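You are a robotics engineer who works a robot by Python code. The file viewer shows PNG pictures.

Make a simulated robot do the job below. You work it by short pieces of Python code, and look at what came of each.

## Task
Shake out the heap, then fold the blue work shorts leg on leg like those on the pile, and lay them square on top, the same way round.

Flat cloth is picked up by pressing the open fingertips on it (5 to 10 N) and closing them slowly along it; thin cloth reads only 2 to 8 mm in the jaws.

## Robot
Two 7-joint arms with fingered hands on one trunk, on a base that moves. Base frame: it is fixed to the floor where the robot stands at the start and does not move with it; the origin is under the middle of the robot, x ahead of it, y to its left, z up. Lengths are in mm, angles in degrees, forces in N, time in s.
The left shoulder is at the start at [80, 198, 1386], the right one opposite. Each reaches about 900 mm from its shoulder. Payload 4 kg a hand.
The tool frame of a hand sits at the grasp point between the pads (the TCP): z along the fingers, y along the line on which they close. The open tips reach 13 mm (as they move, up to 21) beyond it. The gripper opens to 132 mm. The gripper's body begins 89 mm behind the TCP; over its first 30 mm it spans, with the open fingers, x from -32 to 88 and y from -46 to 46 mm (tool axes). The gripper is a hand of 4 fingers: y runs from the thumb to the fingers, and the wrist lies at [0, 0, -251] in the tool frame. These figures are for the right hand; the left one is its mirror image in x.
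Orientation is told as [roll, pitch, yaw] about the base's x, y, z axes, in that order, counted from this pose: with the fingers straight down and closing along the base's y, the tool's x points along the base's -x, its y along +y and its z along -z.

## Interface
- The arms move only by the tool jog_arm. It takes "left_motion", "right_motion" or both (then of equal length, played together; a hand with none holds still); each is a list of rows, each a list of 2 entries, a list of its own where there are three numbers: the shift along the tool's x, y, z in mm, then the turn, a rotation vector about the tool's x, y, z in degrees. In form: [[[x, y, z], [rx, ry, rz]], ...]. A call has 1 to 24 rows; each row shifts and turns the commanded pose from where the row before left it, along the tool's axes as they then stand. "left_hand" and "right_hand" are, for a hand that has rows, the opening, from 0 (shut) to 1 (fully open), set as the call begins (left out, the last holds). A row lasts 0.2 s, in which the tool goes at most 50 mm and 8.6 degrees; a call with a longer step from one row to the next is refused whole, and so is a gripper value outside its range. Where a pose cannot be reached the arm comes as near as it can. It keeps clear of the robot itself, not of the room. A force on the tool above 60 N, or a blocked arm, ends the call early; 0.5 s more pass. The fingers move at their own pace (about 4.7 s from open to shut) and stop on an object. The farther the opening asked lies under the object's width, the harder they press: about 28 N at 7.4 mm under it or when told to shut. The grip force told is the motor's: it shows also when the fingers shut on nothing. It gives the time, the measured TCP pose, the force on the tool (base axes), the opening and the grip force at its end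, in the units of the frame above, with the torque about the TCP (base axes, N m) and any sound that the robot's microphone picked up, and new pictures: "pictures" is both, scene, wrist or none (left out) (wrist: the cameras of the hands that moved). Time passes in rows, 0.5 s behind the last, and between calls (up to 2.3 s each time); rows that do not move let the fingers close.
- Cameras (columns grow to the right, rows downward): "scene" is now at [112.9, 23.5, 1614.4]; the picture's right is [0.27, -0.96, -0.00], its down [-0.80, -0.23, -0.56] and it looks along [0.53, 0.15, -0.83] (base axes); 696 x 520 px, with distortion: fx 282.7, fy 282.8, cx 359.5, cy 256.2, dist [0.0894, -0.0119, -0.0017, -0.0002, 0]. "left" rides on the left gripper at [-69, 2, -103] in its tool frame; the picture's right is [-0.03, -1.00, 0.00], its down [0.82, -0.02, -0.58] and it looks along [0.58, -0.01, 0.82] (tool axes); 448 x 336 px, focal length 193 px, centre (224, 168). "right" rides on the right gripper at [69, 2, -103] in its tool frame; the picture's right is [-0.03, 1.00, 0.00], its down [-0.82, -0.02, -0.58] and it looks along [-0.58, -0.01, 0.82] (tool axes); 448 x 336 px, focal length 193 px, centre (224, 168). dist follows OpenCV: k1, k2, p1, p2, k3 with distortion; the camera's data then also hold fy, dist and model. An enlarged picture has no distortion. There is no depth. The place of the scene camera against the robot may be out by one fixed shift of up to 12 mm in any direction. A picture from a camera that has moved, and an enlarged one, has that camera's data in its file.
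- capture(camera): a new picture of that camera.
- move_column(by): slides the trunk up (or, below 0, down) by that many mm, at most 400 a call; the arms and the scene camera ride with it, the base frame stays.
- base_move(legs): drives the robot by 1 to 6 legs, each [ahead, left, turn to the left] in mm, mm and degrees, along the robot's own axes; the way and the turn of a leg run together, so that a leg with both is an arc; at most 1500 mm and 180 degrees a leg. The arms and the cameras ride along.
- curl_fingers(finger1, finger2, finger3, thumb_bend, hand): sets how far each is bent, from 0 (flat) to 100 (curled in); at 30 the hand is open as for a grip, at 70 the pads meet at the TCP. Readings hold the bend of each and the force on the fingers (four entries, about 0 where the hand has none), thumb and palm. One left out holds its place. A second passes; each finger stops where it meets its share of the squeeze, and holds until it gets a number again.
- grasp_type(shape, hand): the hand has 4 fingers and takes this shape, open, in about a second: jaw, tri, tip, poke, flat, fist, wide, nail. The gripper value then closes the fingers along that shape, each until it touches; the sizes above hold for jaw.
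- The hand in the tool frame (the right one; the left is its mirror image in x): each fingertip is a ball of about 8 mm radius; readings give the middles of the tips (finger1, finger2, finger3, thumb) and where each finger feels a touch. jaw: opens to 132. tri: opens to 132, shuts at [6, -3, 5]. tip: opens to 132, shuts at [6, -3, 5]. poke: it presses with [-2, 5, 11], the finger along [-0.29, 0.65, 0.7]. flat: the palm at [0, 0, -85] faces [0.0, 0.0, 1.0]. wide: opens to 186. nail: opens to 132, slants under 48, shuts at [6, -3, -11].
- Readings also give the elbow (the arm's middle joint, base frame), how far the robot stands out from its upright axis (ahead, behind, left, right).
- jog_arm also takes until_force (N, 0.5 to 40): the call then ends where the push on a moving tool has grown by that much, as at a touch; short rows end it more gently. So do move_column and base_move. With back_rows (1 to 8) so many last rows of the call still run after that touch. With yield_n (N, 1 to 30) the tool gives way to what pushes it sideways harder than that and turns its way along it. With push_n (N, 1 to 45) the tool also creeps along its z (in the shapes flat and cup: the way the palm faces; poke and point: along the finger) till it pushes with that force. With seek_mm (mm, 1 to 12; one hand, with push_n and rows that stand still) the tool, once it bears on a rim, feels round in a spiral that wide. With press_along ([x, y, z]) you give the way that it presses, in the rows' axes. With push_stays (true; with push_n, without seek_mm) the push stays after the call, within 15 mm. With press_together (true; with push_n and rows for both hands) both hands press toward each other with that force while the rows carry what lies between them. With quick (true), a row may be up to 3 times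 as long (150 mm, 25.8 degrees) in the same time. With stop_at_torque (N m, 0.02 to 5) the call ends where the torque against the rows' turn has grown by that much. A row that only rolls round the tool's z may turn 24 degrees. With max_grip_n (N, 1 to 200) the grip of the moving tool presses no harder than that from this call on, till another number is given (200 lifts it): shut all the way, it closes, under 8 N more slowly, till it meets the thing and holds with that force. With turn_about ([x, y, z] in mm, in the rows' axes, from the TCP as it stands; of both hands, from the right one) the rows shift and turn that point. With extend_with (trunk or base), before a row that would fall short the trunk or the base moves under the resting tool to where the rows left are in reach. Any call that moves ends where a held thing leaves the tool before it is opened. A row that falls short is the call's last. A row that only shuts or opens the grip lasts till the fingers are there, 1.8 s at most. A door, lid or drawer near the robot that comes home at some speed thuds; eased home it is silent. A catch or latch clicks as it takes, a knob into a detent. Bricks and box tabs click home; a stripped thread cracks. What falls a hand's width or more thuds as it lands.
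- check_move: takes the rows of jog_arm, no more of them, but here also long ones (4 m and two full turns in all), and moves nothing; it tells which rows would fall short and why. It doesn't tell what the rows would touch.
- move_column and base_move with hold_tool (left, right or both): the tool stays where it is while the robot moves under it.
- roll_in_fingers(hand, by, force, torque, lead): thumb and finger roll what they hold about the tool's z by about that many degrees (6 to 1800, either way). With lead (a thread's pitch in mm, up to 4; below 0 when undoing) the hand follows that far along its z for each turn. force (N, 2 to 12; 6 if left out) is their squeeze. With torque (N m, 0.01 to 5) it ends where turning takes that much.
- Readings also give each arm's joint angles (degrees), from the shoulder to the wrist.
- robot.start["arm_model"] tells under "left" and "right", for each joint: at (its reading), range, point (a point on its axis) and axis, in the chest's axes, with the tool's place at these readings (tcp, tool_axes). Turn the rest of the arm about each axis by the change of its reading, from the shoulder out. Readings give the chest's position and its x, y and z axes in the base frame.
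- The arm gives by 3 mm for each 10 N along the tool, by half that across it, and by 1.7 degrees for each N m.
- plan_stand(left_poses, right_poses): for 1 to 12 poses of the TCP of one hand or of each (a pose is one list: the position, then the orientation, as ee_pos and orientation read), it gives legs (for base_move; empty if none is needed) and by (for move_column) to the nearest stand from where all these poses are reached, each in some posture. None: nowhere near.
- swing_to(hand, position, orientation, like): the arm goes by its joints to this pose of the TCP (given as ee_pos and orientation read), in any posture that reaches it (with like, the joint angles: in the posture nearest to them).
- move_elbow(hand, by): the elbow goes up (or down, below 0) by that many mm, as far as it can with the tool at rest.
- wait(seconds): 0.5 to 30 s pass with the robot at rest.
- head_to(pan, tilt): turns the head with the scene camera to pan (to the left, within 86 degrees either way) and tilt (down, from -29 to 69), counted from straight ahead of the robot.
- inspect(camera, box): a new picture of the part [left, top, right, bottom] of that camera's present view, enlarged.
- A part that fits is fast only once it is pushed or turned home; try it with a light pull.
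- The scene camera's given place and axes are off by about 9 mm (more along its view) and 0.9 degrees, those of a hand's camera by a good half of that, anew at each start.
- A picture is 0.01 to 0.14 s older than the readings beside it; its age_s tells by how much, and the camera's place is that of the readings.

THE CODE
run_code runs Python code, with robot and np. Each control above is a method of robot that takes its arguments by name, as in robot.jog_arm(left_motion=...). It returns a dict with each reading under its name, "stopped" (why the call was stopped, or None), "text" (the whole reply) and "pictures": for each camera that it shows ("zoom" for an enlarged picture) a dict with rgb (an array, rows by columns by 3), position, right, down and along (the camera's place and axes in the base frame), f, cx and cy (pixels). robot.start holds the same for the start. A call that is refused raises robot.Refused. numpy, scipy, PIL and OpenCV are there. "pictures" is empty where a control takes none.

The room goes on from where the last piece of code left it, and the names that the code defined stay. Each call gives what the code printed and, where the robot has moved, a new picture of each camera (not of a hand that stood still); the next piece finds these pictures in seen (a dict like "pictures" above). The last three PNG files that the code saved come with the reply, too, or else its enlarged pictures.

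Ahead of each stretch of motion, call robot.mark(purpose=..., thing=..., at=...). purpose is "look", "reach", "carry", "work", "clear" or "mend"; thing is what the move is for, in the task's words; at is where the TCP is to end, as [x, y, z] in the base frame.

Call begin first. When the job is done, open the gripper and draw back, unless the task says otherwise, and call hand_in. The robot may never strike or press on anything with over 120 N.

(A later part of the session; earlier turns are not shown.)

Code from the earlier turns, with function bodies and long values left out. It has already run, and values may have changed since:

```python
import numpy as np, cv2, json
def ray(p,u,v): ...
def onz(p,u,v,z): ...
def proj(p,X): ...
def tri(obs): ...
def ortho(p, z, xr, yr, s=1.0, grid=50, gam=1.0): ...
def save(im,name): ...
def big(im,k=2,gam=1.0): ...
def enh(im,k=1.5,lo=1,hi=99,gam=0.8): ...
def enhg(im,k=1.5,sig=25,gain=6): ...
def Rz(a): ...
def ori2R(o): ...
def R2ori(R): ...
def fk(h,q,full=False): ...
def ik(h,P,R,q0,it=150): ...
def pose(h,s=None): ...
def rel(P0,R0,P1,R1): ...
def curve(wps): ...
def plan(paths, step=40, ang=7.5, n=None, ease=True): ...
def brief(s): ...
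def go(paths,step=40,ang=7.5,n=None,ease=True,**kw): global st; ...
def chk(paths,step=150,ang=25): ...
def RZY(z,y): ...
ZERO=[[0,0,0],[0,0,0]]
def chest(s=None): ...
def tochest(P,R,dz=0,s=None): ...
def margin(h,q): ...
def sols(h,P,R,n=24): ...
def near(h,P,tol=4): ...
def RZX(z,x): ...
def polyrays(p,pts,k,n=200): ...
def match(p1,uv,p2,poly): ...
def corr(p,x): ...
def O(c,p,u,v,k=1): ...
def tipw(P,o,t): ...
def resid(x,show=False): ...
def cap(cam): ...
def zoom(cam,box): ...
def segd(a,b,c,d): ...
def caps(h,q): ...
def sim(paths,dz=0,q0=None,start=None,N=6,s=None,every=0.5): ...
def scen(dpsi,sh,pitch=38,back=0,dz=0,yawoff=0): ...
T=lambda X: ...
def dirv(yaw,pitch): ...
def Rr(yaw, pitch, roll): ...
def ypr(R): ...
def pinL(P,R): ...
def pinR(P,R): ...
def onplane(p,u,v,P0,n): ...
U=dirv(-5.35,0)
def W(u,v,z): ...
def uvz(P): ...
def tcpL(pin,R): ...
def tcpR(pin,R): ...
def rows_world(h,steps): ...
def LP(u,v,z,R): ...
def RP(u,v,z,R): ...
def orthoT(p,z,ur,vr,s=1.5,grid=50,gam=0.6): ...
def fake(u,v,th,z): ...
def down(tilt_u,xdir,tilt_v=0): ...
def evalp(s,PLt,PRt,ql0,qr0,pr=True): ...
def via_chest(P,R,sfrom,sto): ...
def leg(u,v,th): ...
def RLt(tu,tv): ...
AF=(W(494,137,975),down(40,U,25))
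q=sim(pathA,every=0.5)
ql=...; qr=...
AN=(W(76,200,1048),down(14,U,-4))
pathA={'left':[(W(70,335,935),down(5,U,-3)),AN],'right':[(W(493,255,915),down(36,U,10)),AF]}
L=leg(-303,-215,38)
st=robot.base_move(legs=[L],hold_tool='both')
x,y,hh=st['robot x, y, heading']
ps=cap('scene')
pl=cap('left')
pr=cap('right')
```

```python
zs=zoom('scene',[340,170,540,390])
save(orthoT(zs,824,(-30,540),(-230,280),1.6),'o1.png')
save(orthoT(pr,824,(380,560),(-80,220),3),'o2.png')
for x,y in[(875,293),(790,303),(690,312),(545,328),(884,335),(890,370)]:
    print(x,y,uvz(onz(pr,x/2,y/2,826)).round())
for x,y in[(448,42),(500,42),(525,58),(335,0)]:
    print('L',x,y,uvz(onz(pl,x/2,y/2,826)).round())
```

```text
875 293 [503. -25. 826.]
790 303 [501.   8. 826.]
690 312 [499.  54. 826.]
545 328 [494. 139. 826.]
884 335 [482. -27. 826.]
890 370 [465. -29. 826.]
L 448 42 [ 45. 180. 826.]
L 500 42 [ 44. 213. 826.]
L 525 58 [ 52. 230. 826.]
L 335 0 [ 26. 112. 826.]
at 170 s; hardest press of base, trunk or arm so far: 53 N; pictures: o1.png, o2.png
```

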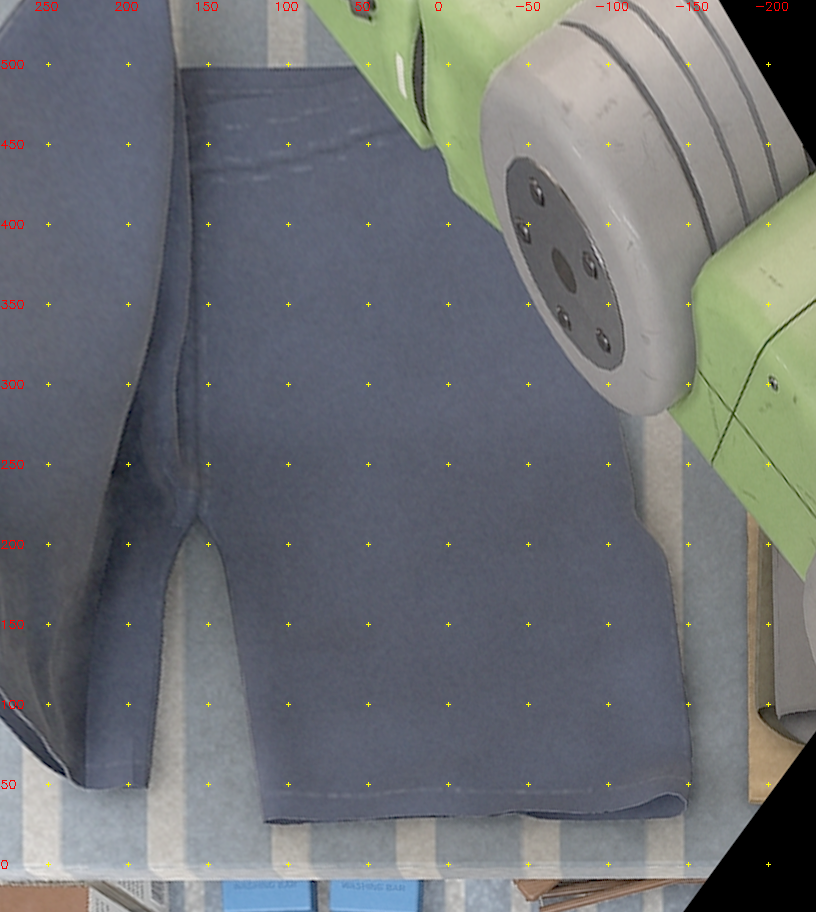

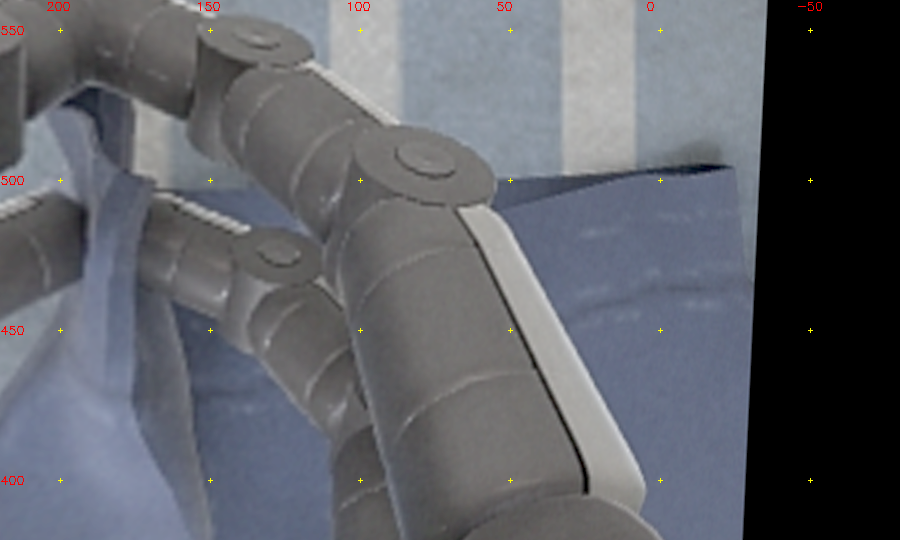

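```python
for tv,tu in((-20,0),(-25,0),(-20,-8),(-12,-12)):
    EN=(W(71,-124,856),down(tu,U,tv));EF=(W(495,1,862),down(40,U,14))
    pathB={'left':[(W(73,20,987),down(8,U,-16)),EN],'right':[(W(494,60,930),down(40,U,20)),EF]}
    print(tv,tu);q2=sim(pathB,every=1)
```

```text
-20 0
0.00  l [-7, 1, 80, 46, 79, -156, -47] el[251, 177, -159] r [-1, 44, 35, 14, 6, -58, 156] el[367, -191, -118] gap 195 wr-fore low 1001
1.00  l [-24, -15, 86, 47, 80, -149, -33] el[196, 146, -181] r [3, 28, 46, 19, 7, -60, 151] el[329, -212, -159] gap 100 wr-fore low 962
1.83  l [-39, -12, 67, 51, 68, -131, -35] el[177, 119, -229] BODY r [6, 23, 45, 21, 3, -57, 147] el[311, -222, -185] gap 37 wr-fore low 908
2.00  l [-41, -9, 62, 50, 65, -126, -37] el[176, 112, -238] BODY r [6, 22, 44, 21, 1, -55, 146] el[309, -224, -190] gap 28 wr-fore low 895
-25 0
0.00  l [-7, 1, 80, 46, 79, -156, -47] el[251, 177, -159] r [-1, 44, 35, 14, 6, -58, 156] el[367, -191, -118] gap 195 wr-fore low 1001
1.00  l [-24, -15, 86, 47, 80, -149, -33] el[196, 146, -181] r [3, 28, 46, 19, 7, -60, 151] el[329, -212, -159] gap 100 wr-fore low 962
1.83  l [-36, -12, 67, 50, 71, -130, -38] el[179, 123, -230] BODY r [6, 23, 45, 21, 3, -57, 147] el[311, -222, -185] gap 48 wr-fore low 908
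2.00  l [-39, -9, 62, 50, 69, -125, -40] el[179, 118, -239] BODY r [6, 22, 44, 21, 1, -55, 146] el[309, -224, -190] gap 43 wr-fore low 895
-20 -8
0.00  l [-7, 1, 80, 46, 79, -156, -47] el[251, 177, -159] r [-1, 44, 35, 14, 6, -58, 156] el[367, -191, -118] gap 195 wr-fore low 1001
1.00  l [-24, -15, 86, 47, 80, -149, -33] el[196, 146, -181] r [3, 28, 46, 19, 7, -60, 151] el[329, -212, -159] gap 100 wr-fore low 962
2.00  l [-41, -1, 61, 39, 70, -133, -34] el[200, 92, -220] r [6, 22, 44, 21, 1, -55, 146] el[309, -224, -190] gap 11 fore-fore low 895
-12 -12
0.00  l [-7, 1, 80, 46, 79, -156, -47] el[251, 177, -159] r [-1, 44, 35, 14, 6, -58, 156] el[367, -191, -118] gap 195 wr-fore low 1001
1.00  l [-24, -15, 86, 47, 80, -149, -33] el[196, 146, -181] r [3, 28, 46, 19, 7, -60, 151] el[329, -212, -159] gap 100 wr-fore low 962
1.83  l [-42, -1, 67, 36, 69, -142, -27] el[202, 86, -201] r [6, 23, 45, 21, 3, -57, 147] el[311, -222, -185] gap 1 wr-fore low 908
2.00  l [-45, 5, 60, 33, 66, -138, -28] el[207, 69, -206] r [6, 22, 44, 21, 1, -55, 146] el[309, -224, -190] gap -27 fore-fore low 895
at 170 s; hardest press of base, trunk or arm so far: 53 N; pictures: none, as the robot has not moved
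```

```python
EN=(W(71,-124,856),down(0,U,-25));EF=(W(495,1,862),down(40,U,14))
pathB={'left':[(W(73,22,987),down(8,U,-16)),(W(71,-104,880),down(0,U,-25))],'right':[(W(494,62,930),down(40,U,20)),(W(495,12,876),down(40,U,14))]}
robot.mark(purpose='work',thing='blue work shorts (fold leg on leg)',at=EN[0].round().tolist())
go(pathB,step=22)
for h in('left','right'):
    t=np.array(st[h+'_fingertips']);print(h,np.linalg.norm(t[0]-t[3]).round(1),np.linalg.norm(t[1]-t[2]).round(1),uvz(pose(h)[0]).round(1),st[h+'_elbow'])
ps=cap('scene');pl=cap('left'); pr=cap('right')
save(enh(ps['rgb'][100:450,290:656],3),'z0.png');save(enh(pl['rgb'],2),'z1.png');save(enh(pr['rgb'],2),'z2.png')
```

```text
t 173.6 stopped None chest z 1297.5 base [139.0, -187.5, 32.4]
left [525.0, -111.0, 879.6] [24.9, 0.2, 174.8] F [1.9, 1.7, -0.4] w 0.0 grip 28.3 [0.0, 0.1, 0.1, 0.0, 0.0, 0.1] q [-36.0, -11.8, 69.8, 45.1, 71.2, -128.1, -40.2]
right [956.6, -34.9, 876.5] [-18.3, 37.6, 163.4] F [-0.3, 1.4, 0.3] w 0.0 grip 27.7 [0.0, 0.0, 0.1, 0.0, 0.0, 0.0] q [5.6, 23.2, 42.0, 24.5, 2.7, -58.4, 147.6]
["left joints allow a turn about the tool's z of: [150.0, -220.0]", "right joints allow a turn about the tool's z of: [20.0, -320.0]", 'hardest press of base, trunk or arm so far: 53 N', 'stops so far: 3']
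left 15.8 14.7 [  71.5 -104.8  879.6] [226.0, 13.0, 1075.0]
right 8.4 16.6 [494.1  11.2 876.5] [520.0, -207.0, 1105.0]
at 174 s; hardest press of base, trunk or arm so far: 53 N; pictures: scene, right, left, z0.png, z1.png, z2.png
```

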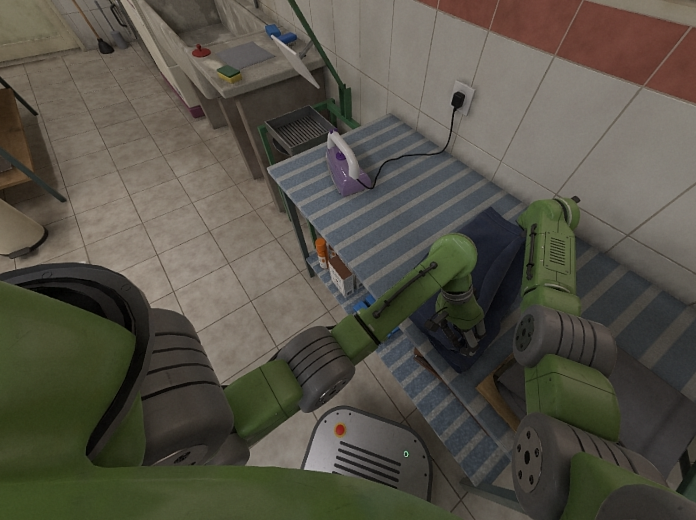

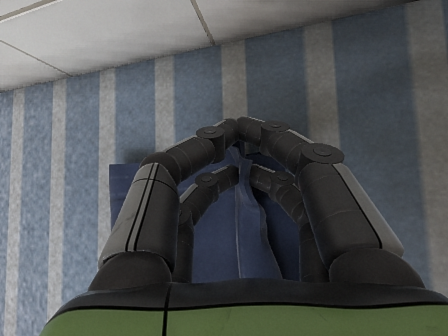

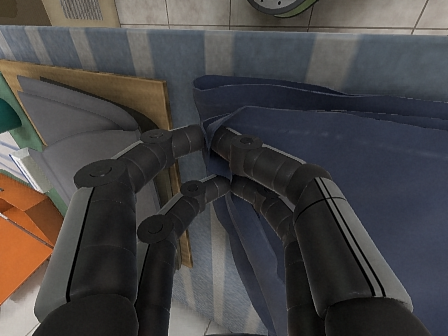

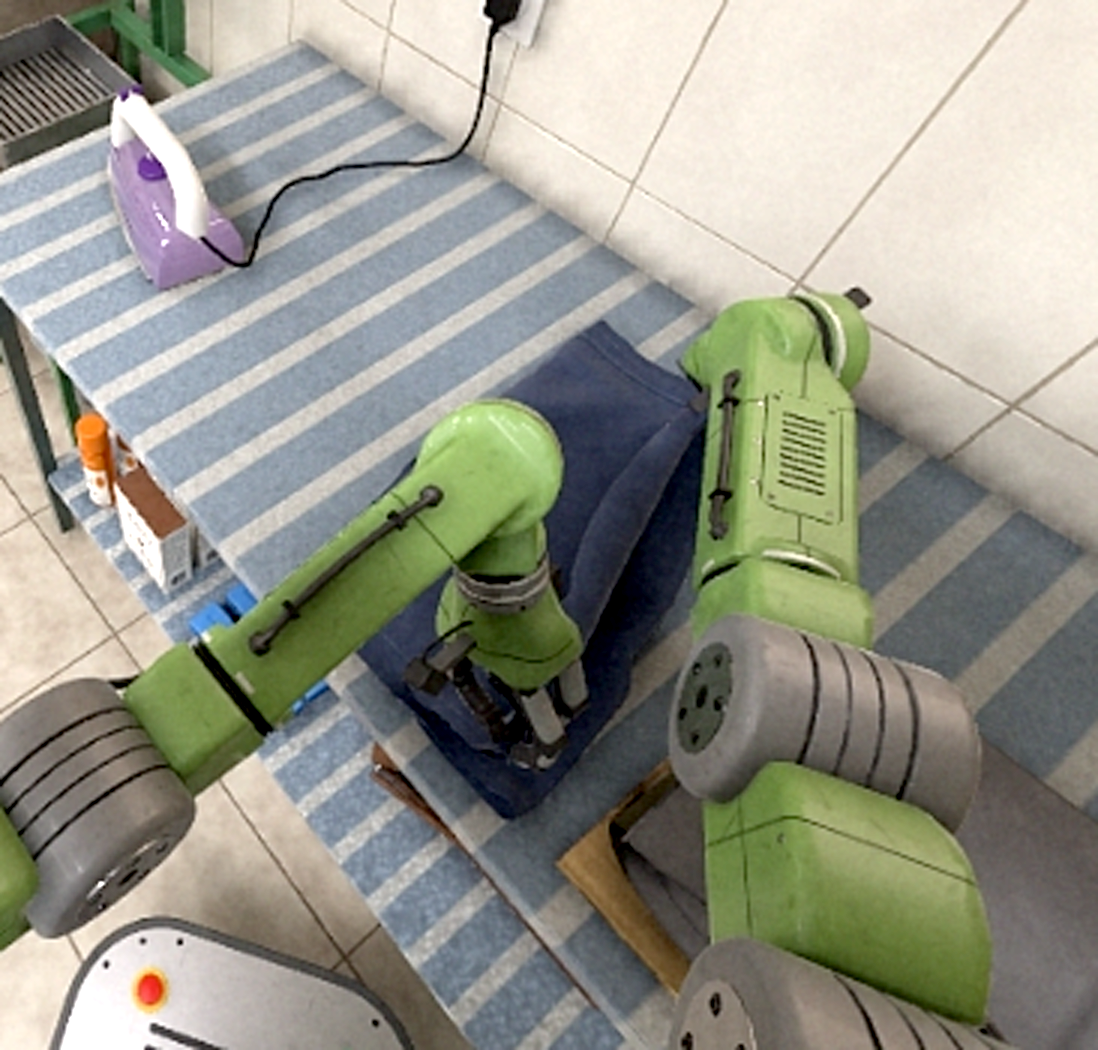

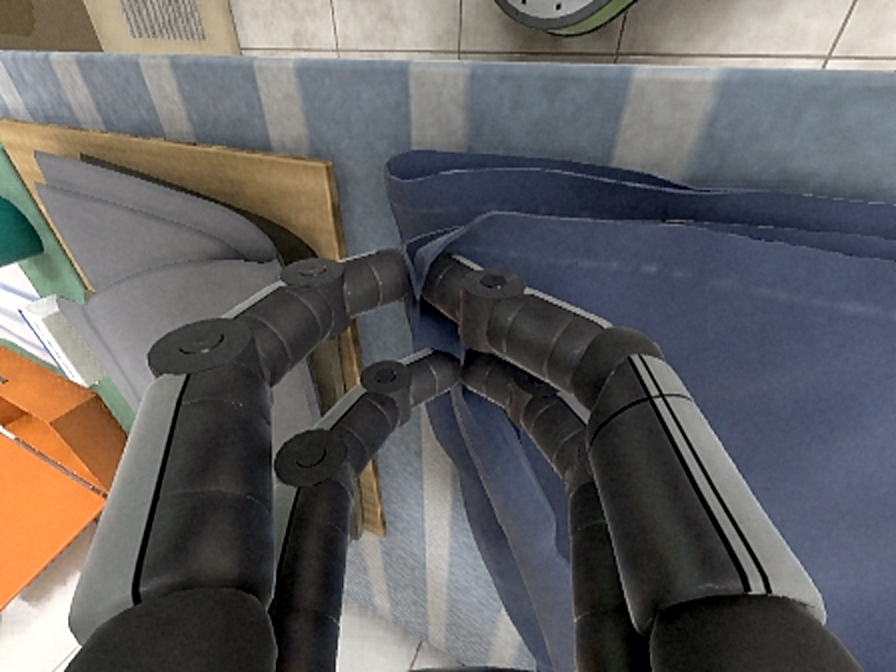

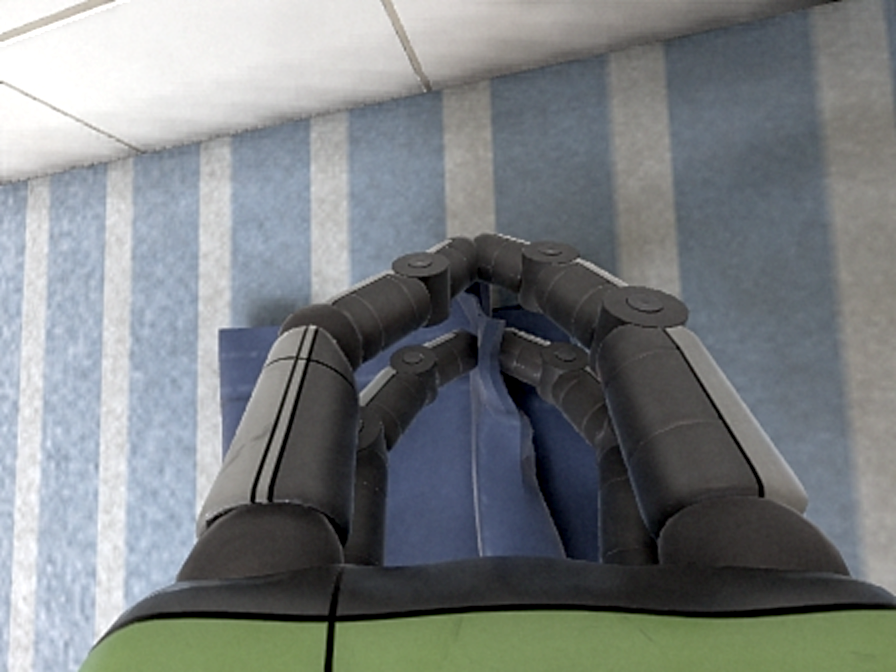

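```python
zs=zoom('scene',[430,190,570,380]);save(enh(zs['rgb'],1.5),'z0.png')
zl=zoom('left',[170,160,330,336]);save(enh(zl['rgb'],1.5),'z1.png')
zr=zoom('right',[170,130,330,290]);save(enh(zr['rgb'],1.5),'z2.png')
```

```text
at 174 s; hardest press of base, trunk or arm so far: 53 N; pictures: z0.png, z1.png, z2.png
```

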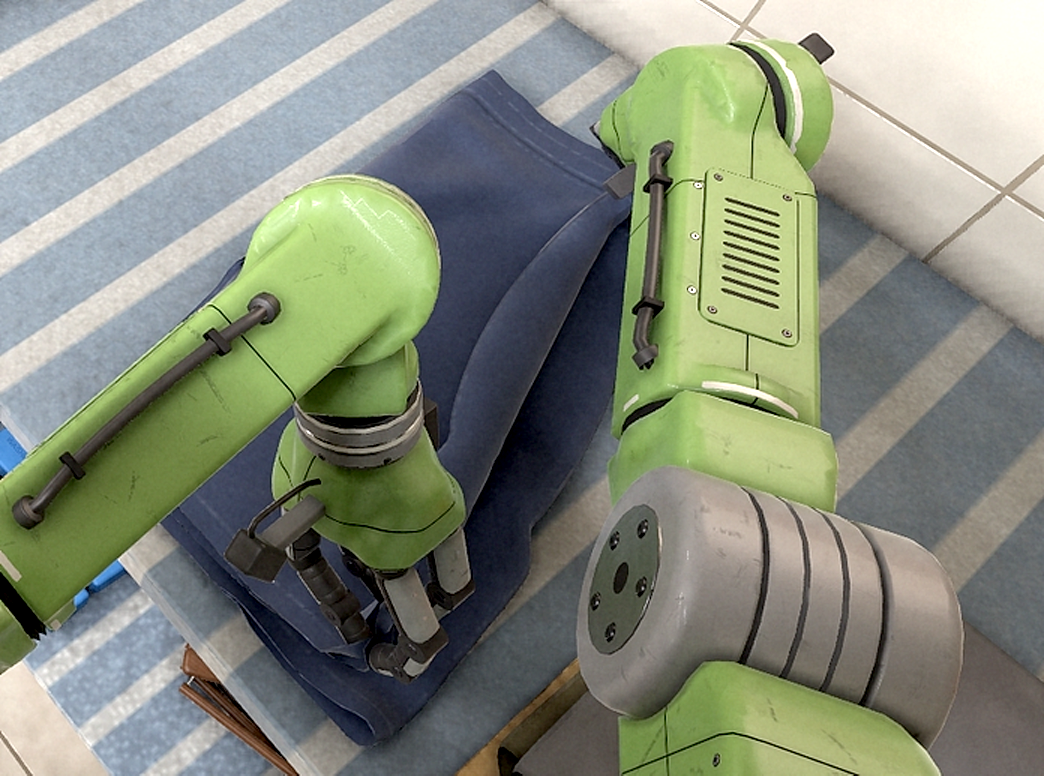

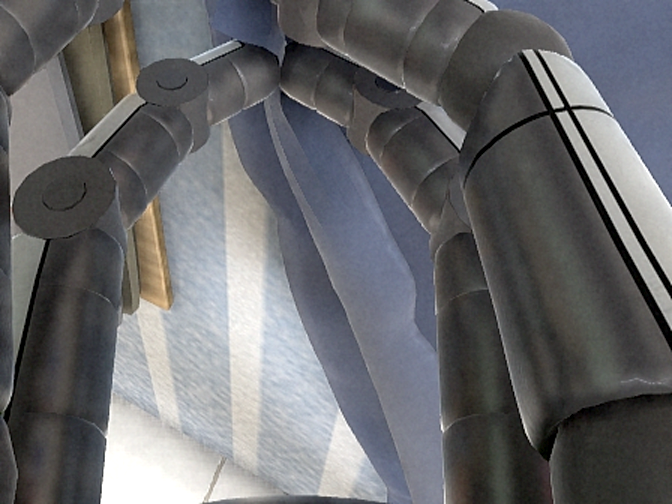

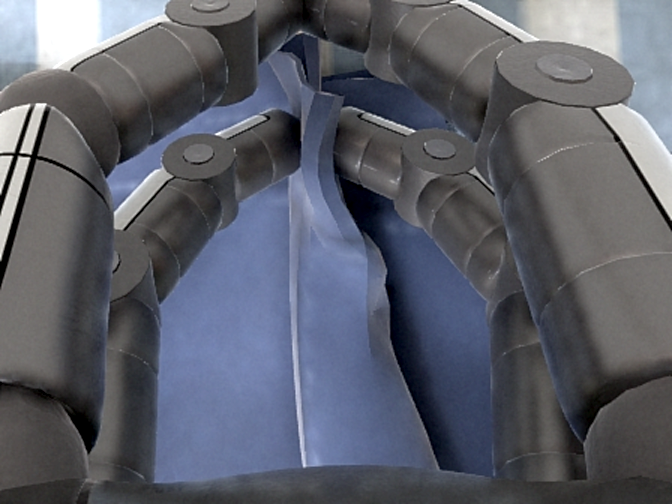

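```python
EN=(W(67,-127,856),down(0,U,-24));EF=(W(495,-1,866),down(40,U,24))
pathC={'left':[EN],'right':[EF]}
q2=sim(pathC,every=1)
robot.mark(purpose='work',thing='blue work shorts (fold leg on leg)',at=EN[0].round().tolist())
go(pathC,step=12,ang=4)
for h in('left','right'):
    t=np.array(st[h+'_fingertips']);print(h,np.linalg.norm(t[0]-t[3]).round(1),np.linalg.norm(t[1]-t[2]).round(1),uvz(pose(h)[0]).round(1),st[h+'_elbow'])
zs=zoom('scene',[430,190,570,380]);pl=cap('left'); pr=cap('right')
save(enh(zs['rgb'],1.5),'z0.png');save(enh(pl['rgb'],2),'z1.png');save(enh(pr['rgb'],2),'z2.png')
```

```text
0.00  l [-36, -12, 70, 45, 71, -128, -40] el[182, 122, -222] r [6, 24, 42, 24, 3, -58, 148] el[312, -221, -191] gap 47 wr-fore low 909
0.67  l [-38, -12, 67, 46, 68, -125, -41] el[177, 120, -229] BODY r [9, 20, 43, 26, 10, -55, 143] el[300, -231, -201] gap 52 wr-fore low 901
0.83  l [-39, -12, 67, 46, 68, -124, -41] el[175, 120, -231] BODY r [9, 19, 43, 27, 12, -54, 141] el[297, -233, -204] gap 53 wr-fore low 898
1.00  l [-39, -12, 66, 46, 67, -123, -42] el[174, 119, -233] BODY r [10, 18, 44, 27, 14, -53, 140] el[294, -236, -206] gap 54 wr-fore low 896
t 175.3 stopped None chest z 1297.5 base [139.0, -187.5, 32.4]
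left [519.1, -132.1, 856.5] [24.0, 0.1, 174.4] F [5.1, 1.1, 0.2] w 0.0 grip 28.0 [0.0, 0.0, 0.0, 0.0, 0.0, 0.0] q [-39.3, -11.8, 66.4, 46.4, 67.0, -123.2, -41.7]
right [956.5, -46.9, 866.1] [-29.0, 33.8, 157.2] F [-2.4, 1.0, -0.6] w 0.0 grip 28.2 [0.1, 0.0, 0.1, 0.1, 0.0, 0.1] q [9.9, 18.3, 43.8, 27.0, 13.6, -53.2, 140.6]
["left joints allow a turn about the tool's z of: [150.0, -230.0]", "right joints allow a turn about the tool's z of: [30.0, -310.0]", 'hardest press of base, trunk or arm so far: 53 N', 'stops so far: 3']
left 15.8 13.0 [  67.6 -126.3  856.5] [222.0, 6.0, 1065.0]
right 8.4 16.6 [ 4.951e+02 -7.000e-01  8.661e+02] [513.1, -229.0, 1092.0]
at 175 s; hardest press of base, trunk or arm so far: 53 N; pictures: scene, right, left, z0.png, z1.png, z2.png
```

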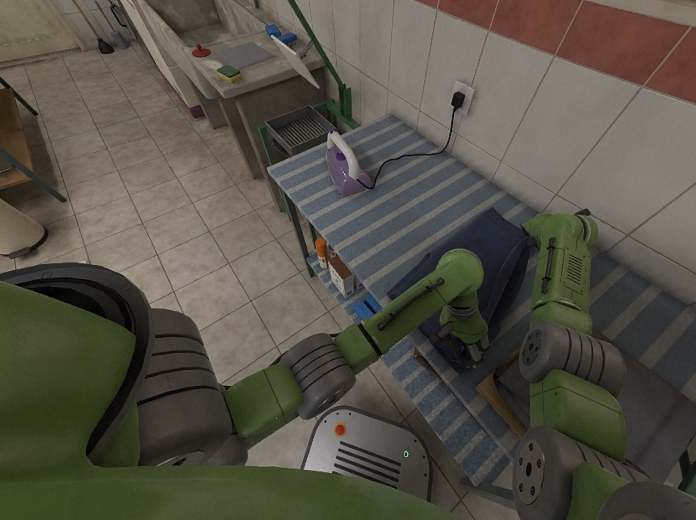

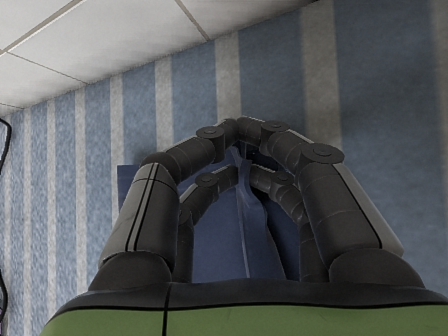

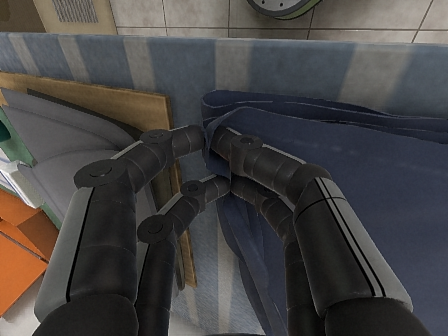

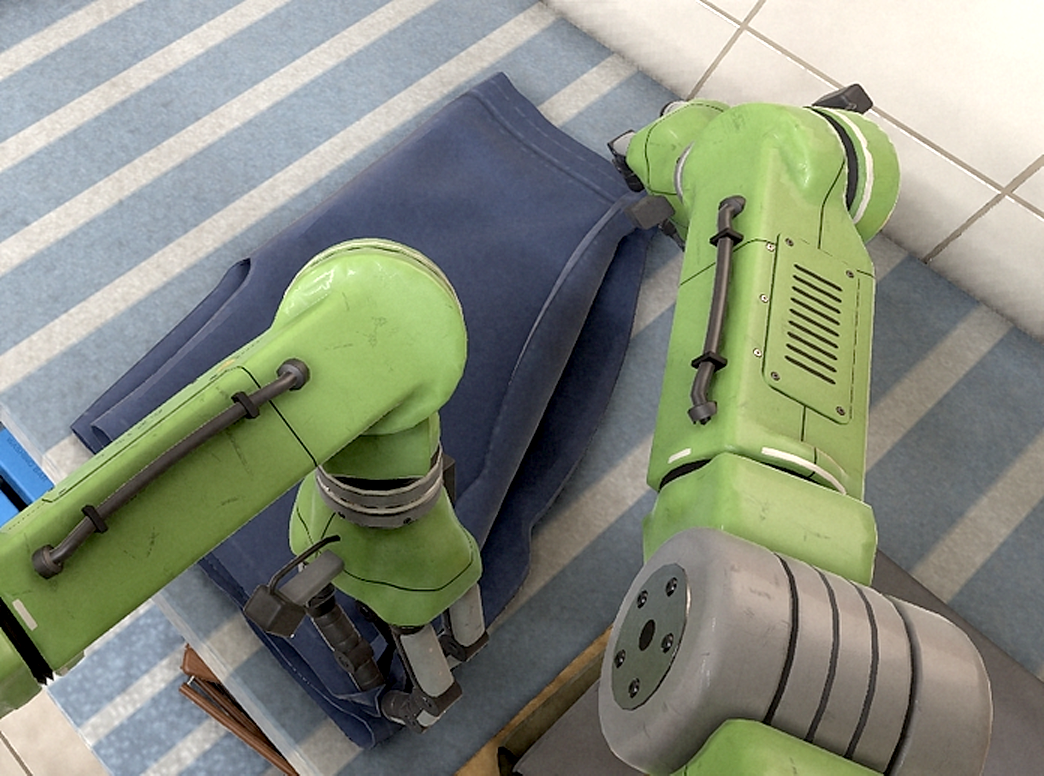

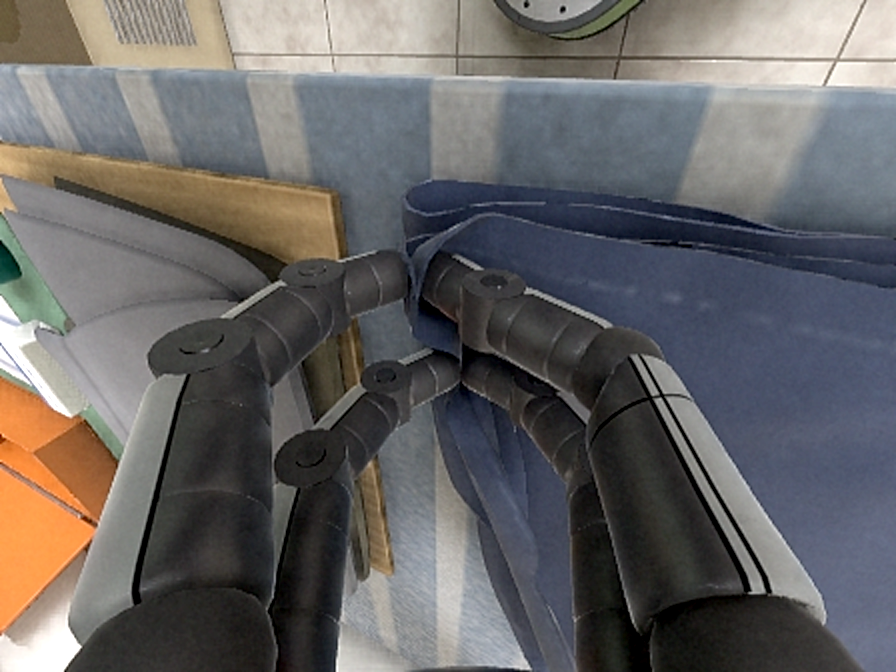

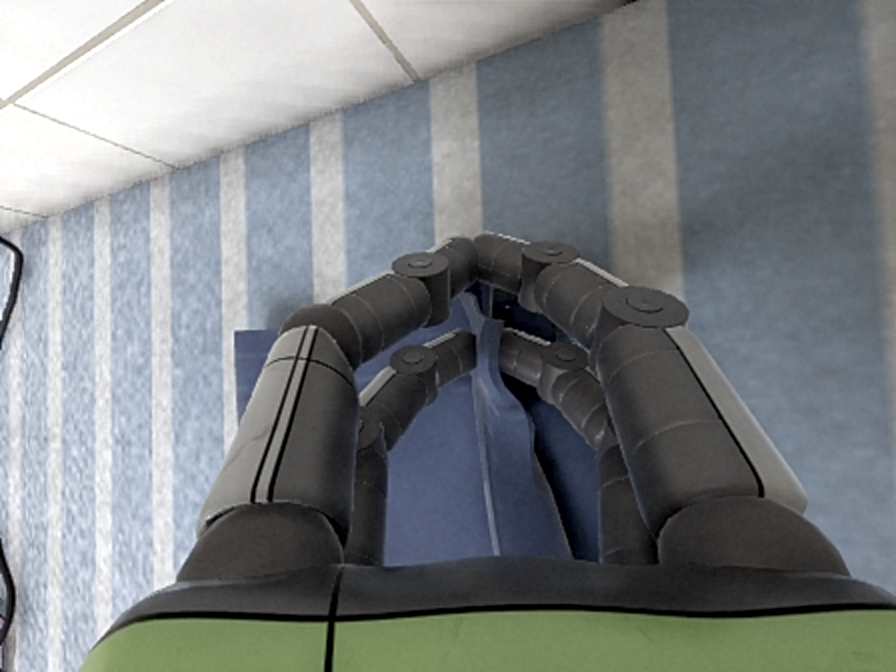

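```python
robot.mark(purpose='clear',thing='blue work shorts',at=W(70,-128,858).round().tolist())
rows=plan({'left':[(W(70,-128,856),EN[1])],'right':[(W(493,-3,866),EF[1])]},40,7.5,2,False)
for k in rows: rows[k]=rows[k]+[ZERO]*4
st=robot.jog_arm(**rows,left_hand=0.25,right_hand=0.25);brief(st)
zs=zoom('scene',[430,190,570,380]);pl=cap('left'); pr=cap('right')
save(enh(zs['rgb'],1.5),'z0.png');save(enh(pl['rgb'],2),'z1.png');save(enh(pr['rgb'],2),'z2.png')
```

```text
t 177.1 stopped None chest z 1297.5 base [139.0, -187.5, 32.4]
left [520.1, -134.6, 856.2] [24.0, -0.1, 174.9] F [1.1, 0.8, 0.9] w 31.0 grip 0.1 [0.0, 0.2, 0.0, 0.0, 0.0, 0.1] q [-39.6, -11.5, 66.2, 46.1, 66.8, -122.8, -41.2]
right [954.8, -50.0, 865.7] [-28.9, 33.7, 157.8] F [0.5, 2.0, 0.0] w 31.9 grip 0.2 [0.0, 0.0, 0.0, 0.0, 0.0, 0.1] q [10.3, 17.5, 44.4, 27.4, 14.6, -53.5, 139.4]
["left joints allow a turn about the tool's z of: [150.0, -230.0]", "right joints allow a turn about the tool's z of: [30.0, -310.0]", 'hardest press of base, trunk or arm so far: 53 N', 'stops so far: 3']
at 177 s; hardest press of base, trunk or arm so far: 53 N; pictures: scene, right, left, z0.png, z1.png, z2.png
```

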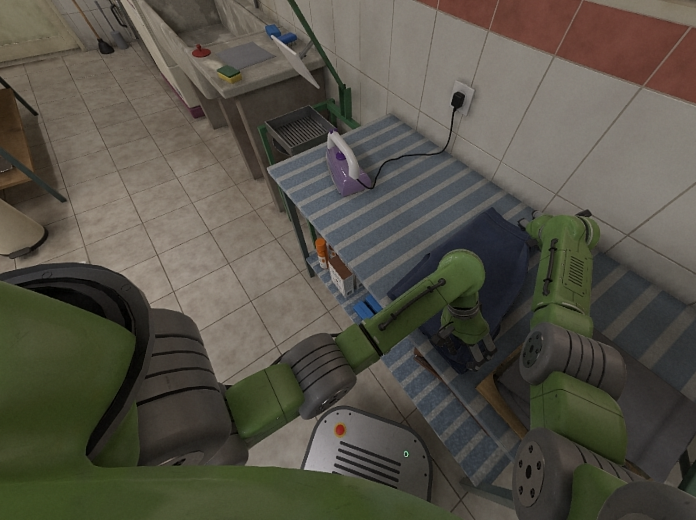

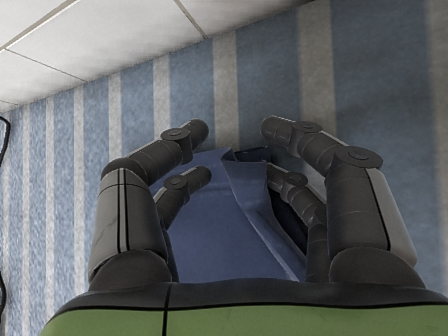

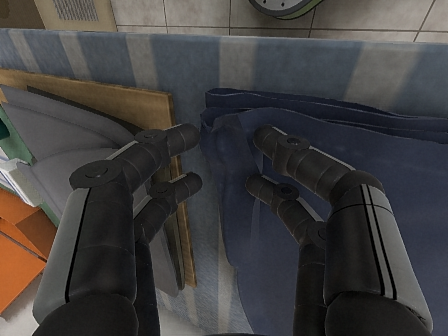

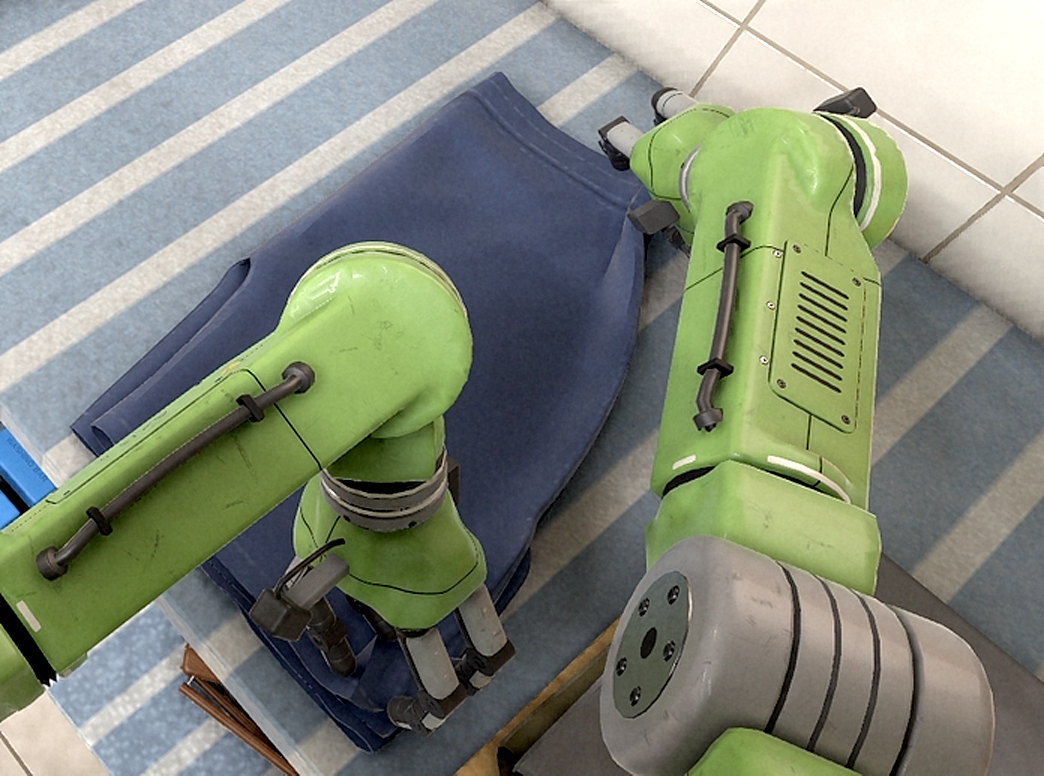

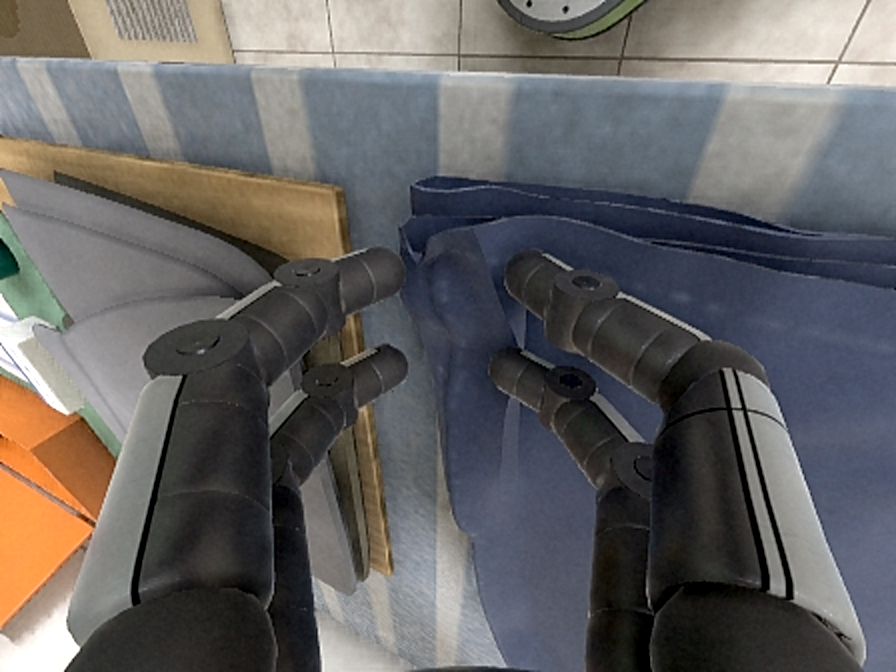

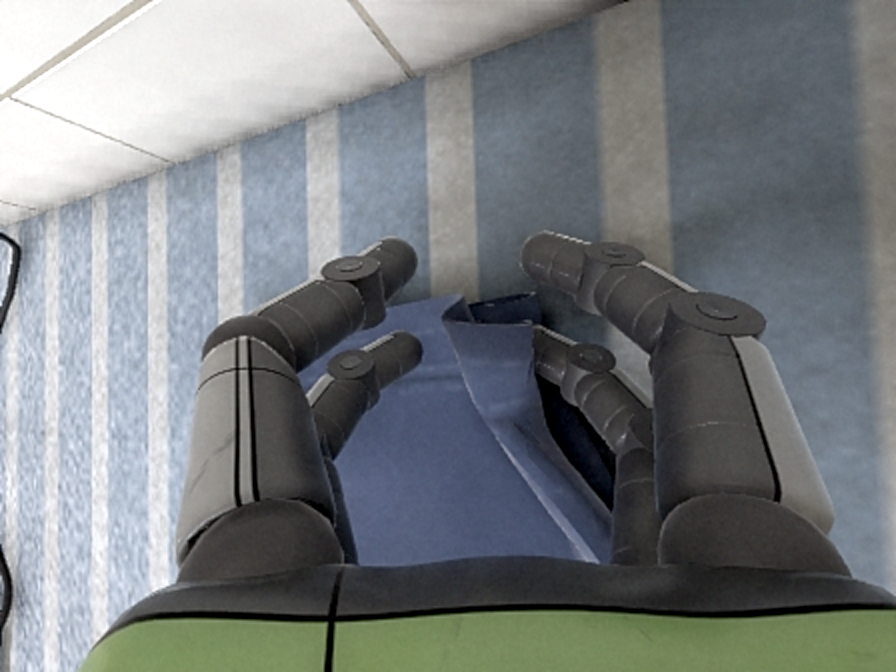

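```python
pathD={'left':[(W(72,-122,885),down(0,U,-22)),(W(120,-10,985),down(8,U,-10))],'right':[(W(493,-34,874),down(40,U,24)),(W(440,-110,985),down(36,U,14))]}
q2=sim(pathD,every=1)
robot.mark(purpose='clear',thing='blue work shorts',at=W(440,-110,985).round().tolist())
go(pathD,step=28)
ps=cap('scene');zs=zoom('scene',[390,190,570,390]);pl=cap('left'); pr=cap('right')
save(enh(zs['rgb'],1.5),'z0.png');save(enh(pl['rgb'],2),'z1.png');save(enh(pr['rgb'],2),'z2.png')
```

```text
0.00  l [-40, -11, 66, 46, 67, -123, -41] el[175, 118, -232] BODY r [10, 18, 44, 27, 15, -53, 139] el[292, -236, -207] gap 53 wr-fore low 896
0.17  l [-40, -11, 66, 46, 67, -123, -41] el[175, 117, -231] BODY r [10, 17, 44, 27, 15, -54, 139] el[291, -237, -207] gap 53 wr-fore low 896
0.33  l [-40, -11, 67, 46, 67, -124, -40] el[176, 117, -230] BODY r [11, 17, 45, 28, 15, -54, 139] el[288, -238, -208] gap 53 wr-fore low 897
1.00  l [-40, -11, 71, 45, 68, -128, -37] el[179, 114, -219] r [13, 12, 49, 30, 18, -56, 137] el[274, -244, -213] gap 55 wr-fore low 904
2.00  l [-32, -3, 79, 41, 67, -142, -35] el[217, 112, -173] r [16, -7, 77, 42, 24, -88, 142] el[224, -239, -191] gap 125 wr-fore low 1022
t 179.4 stopped None chest z 1297.5 base [139.0, -187.5, 32.4]
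left [583.1, -20.9, 984.3] [10.4, 7.6, 175.8] F [2.3, 0.1, -1.2] w 32.2 grip 0.1 [0.0, 0.0, 0.0, 0.0, 0.1, 0.0] q [-31.7, -3.1, 79.7, 40.1, 66.4, -141.0, -36.3]
right [890.0, -150.6, 984.4] [-17.4, 34.2, 164.5] F [0.9, 0.7, -2.7] w 31.9 grip 0.0 [0.1, 0.0, 0.0, 0.1, 0.0, 0.0] q [16.0, -7.8, 77.2, 42.1, 23.8, -87.5, 142.0]
["left joints allow a turn about the tool's z of: [150.0, -210.0]", "right joints allow a turn about the tool's z of: [30.0, -320.0]", 'hardest press of base, trunk or arm so far: 53 N', 'stops so far: 3']
at 179 s; hardest press of base, trunk or arm so far: 53 N; pictures: scene, right, left, z0.png, z1.png, z2.png
```

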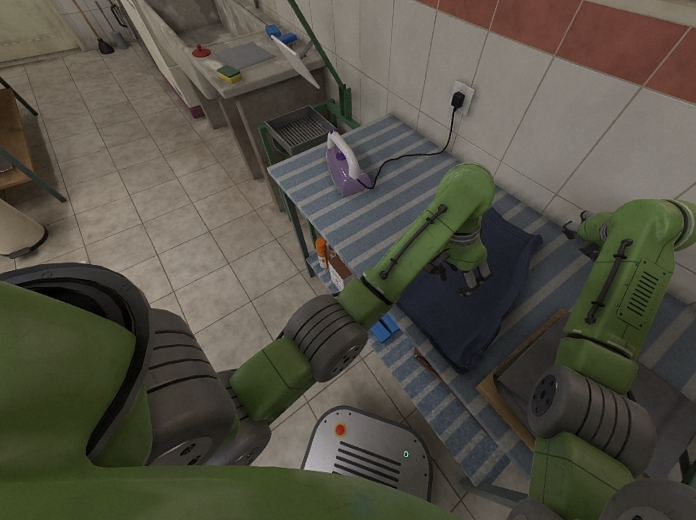

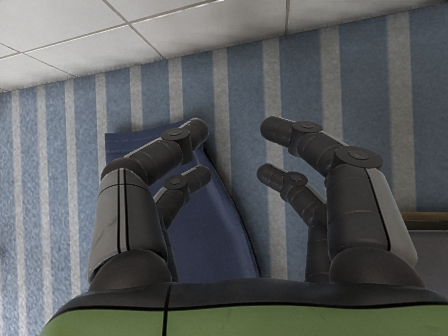

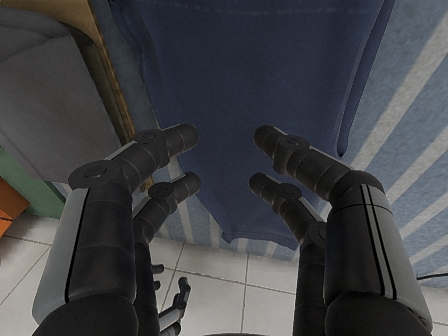

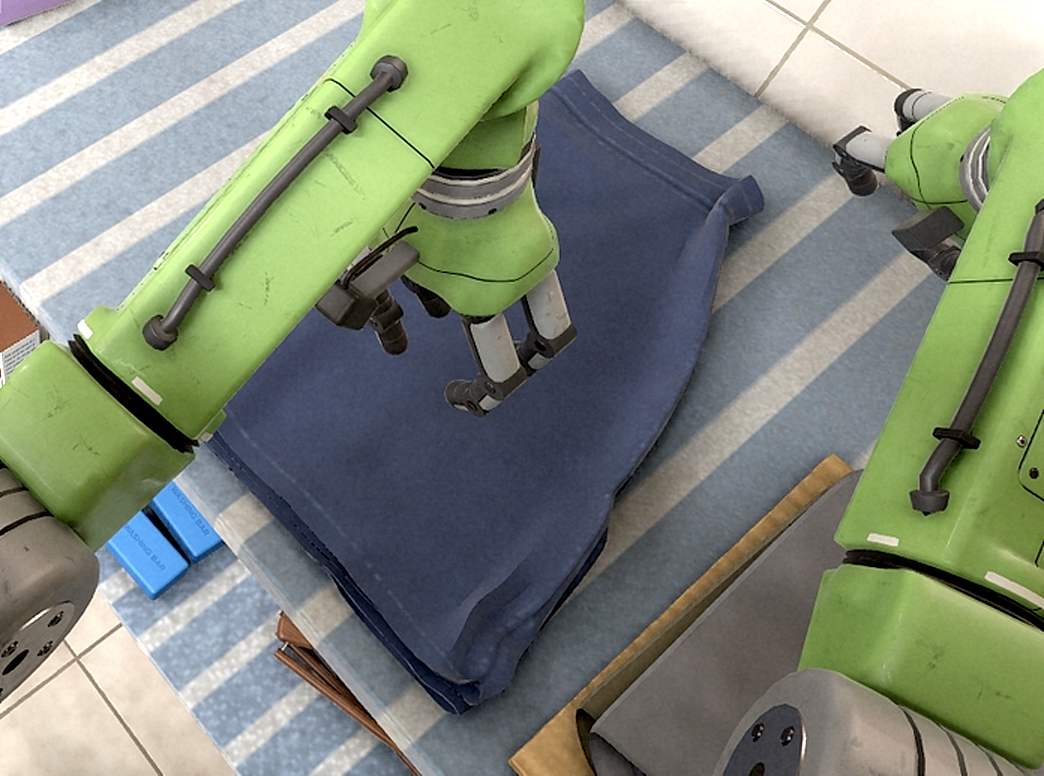

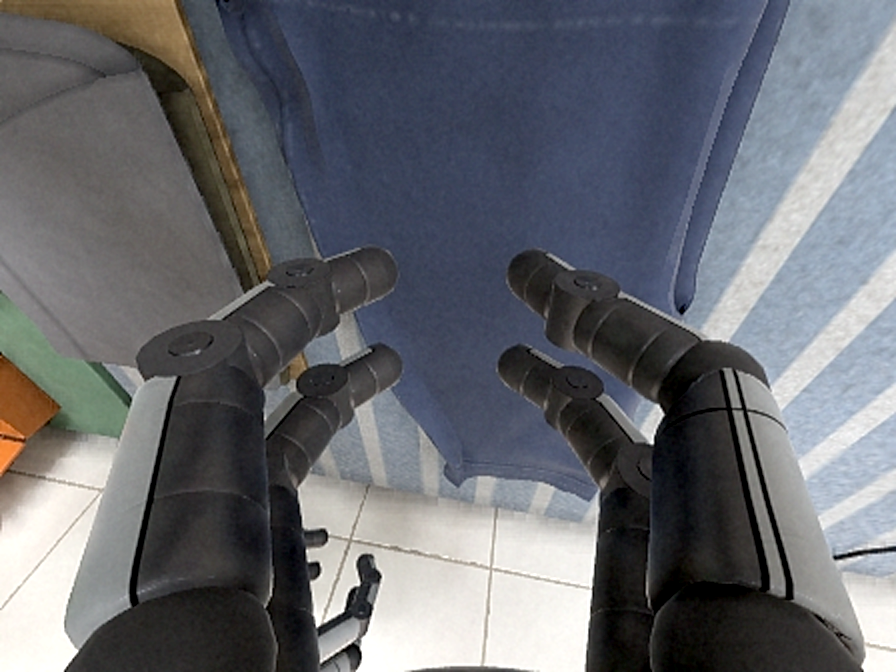

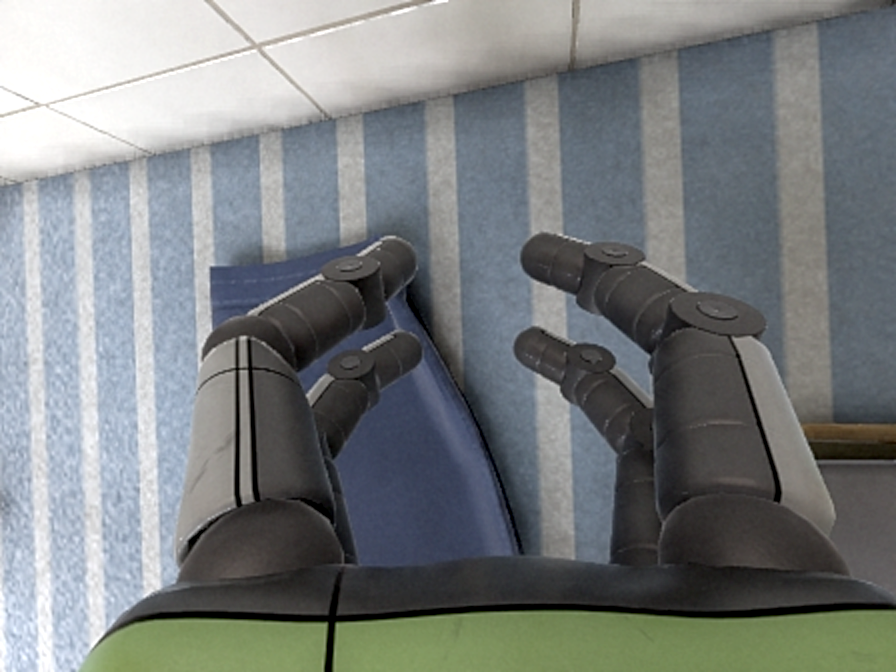

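```python
save(orthoT(zs,830,(-10,540),(-230,230),1.6),'o1.png')
save(orthoT(pl,830,(-10,540),(-330,230),1.6),'o2.png')
zp=zoom('scene',[460,290,696,520])
save(enh(zp['rgb'],1.5),'o3.png')
```

```text
at 179 s; hardest press of base, trunk or arm so far: 53 N; pictures: o1.png, o2.png, o3.png
```

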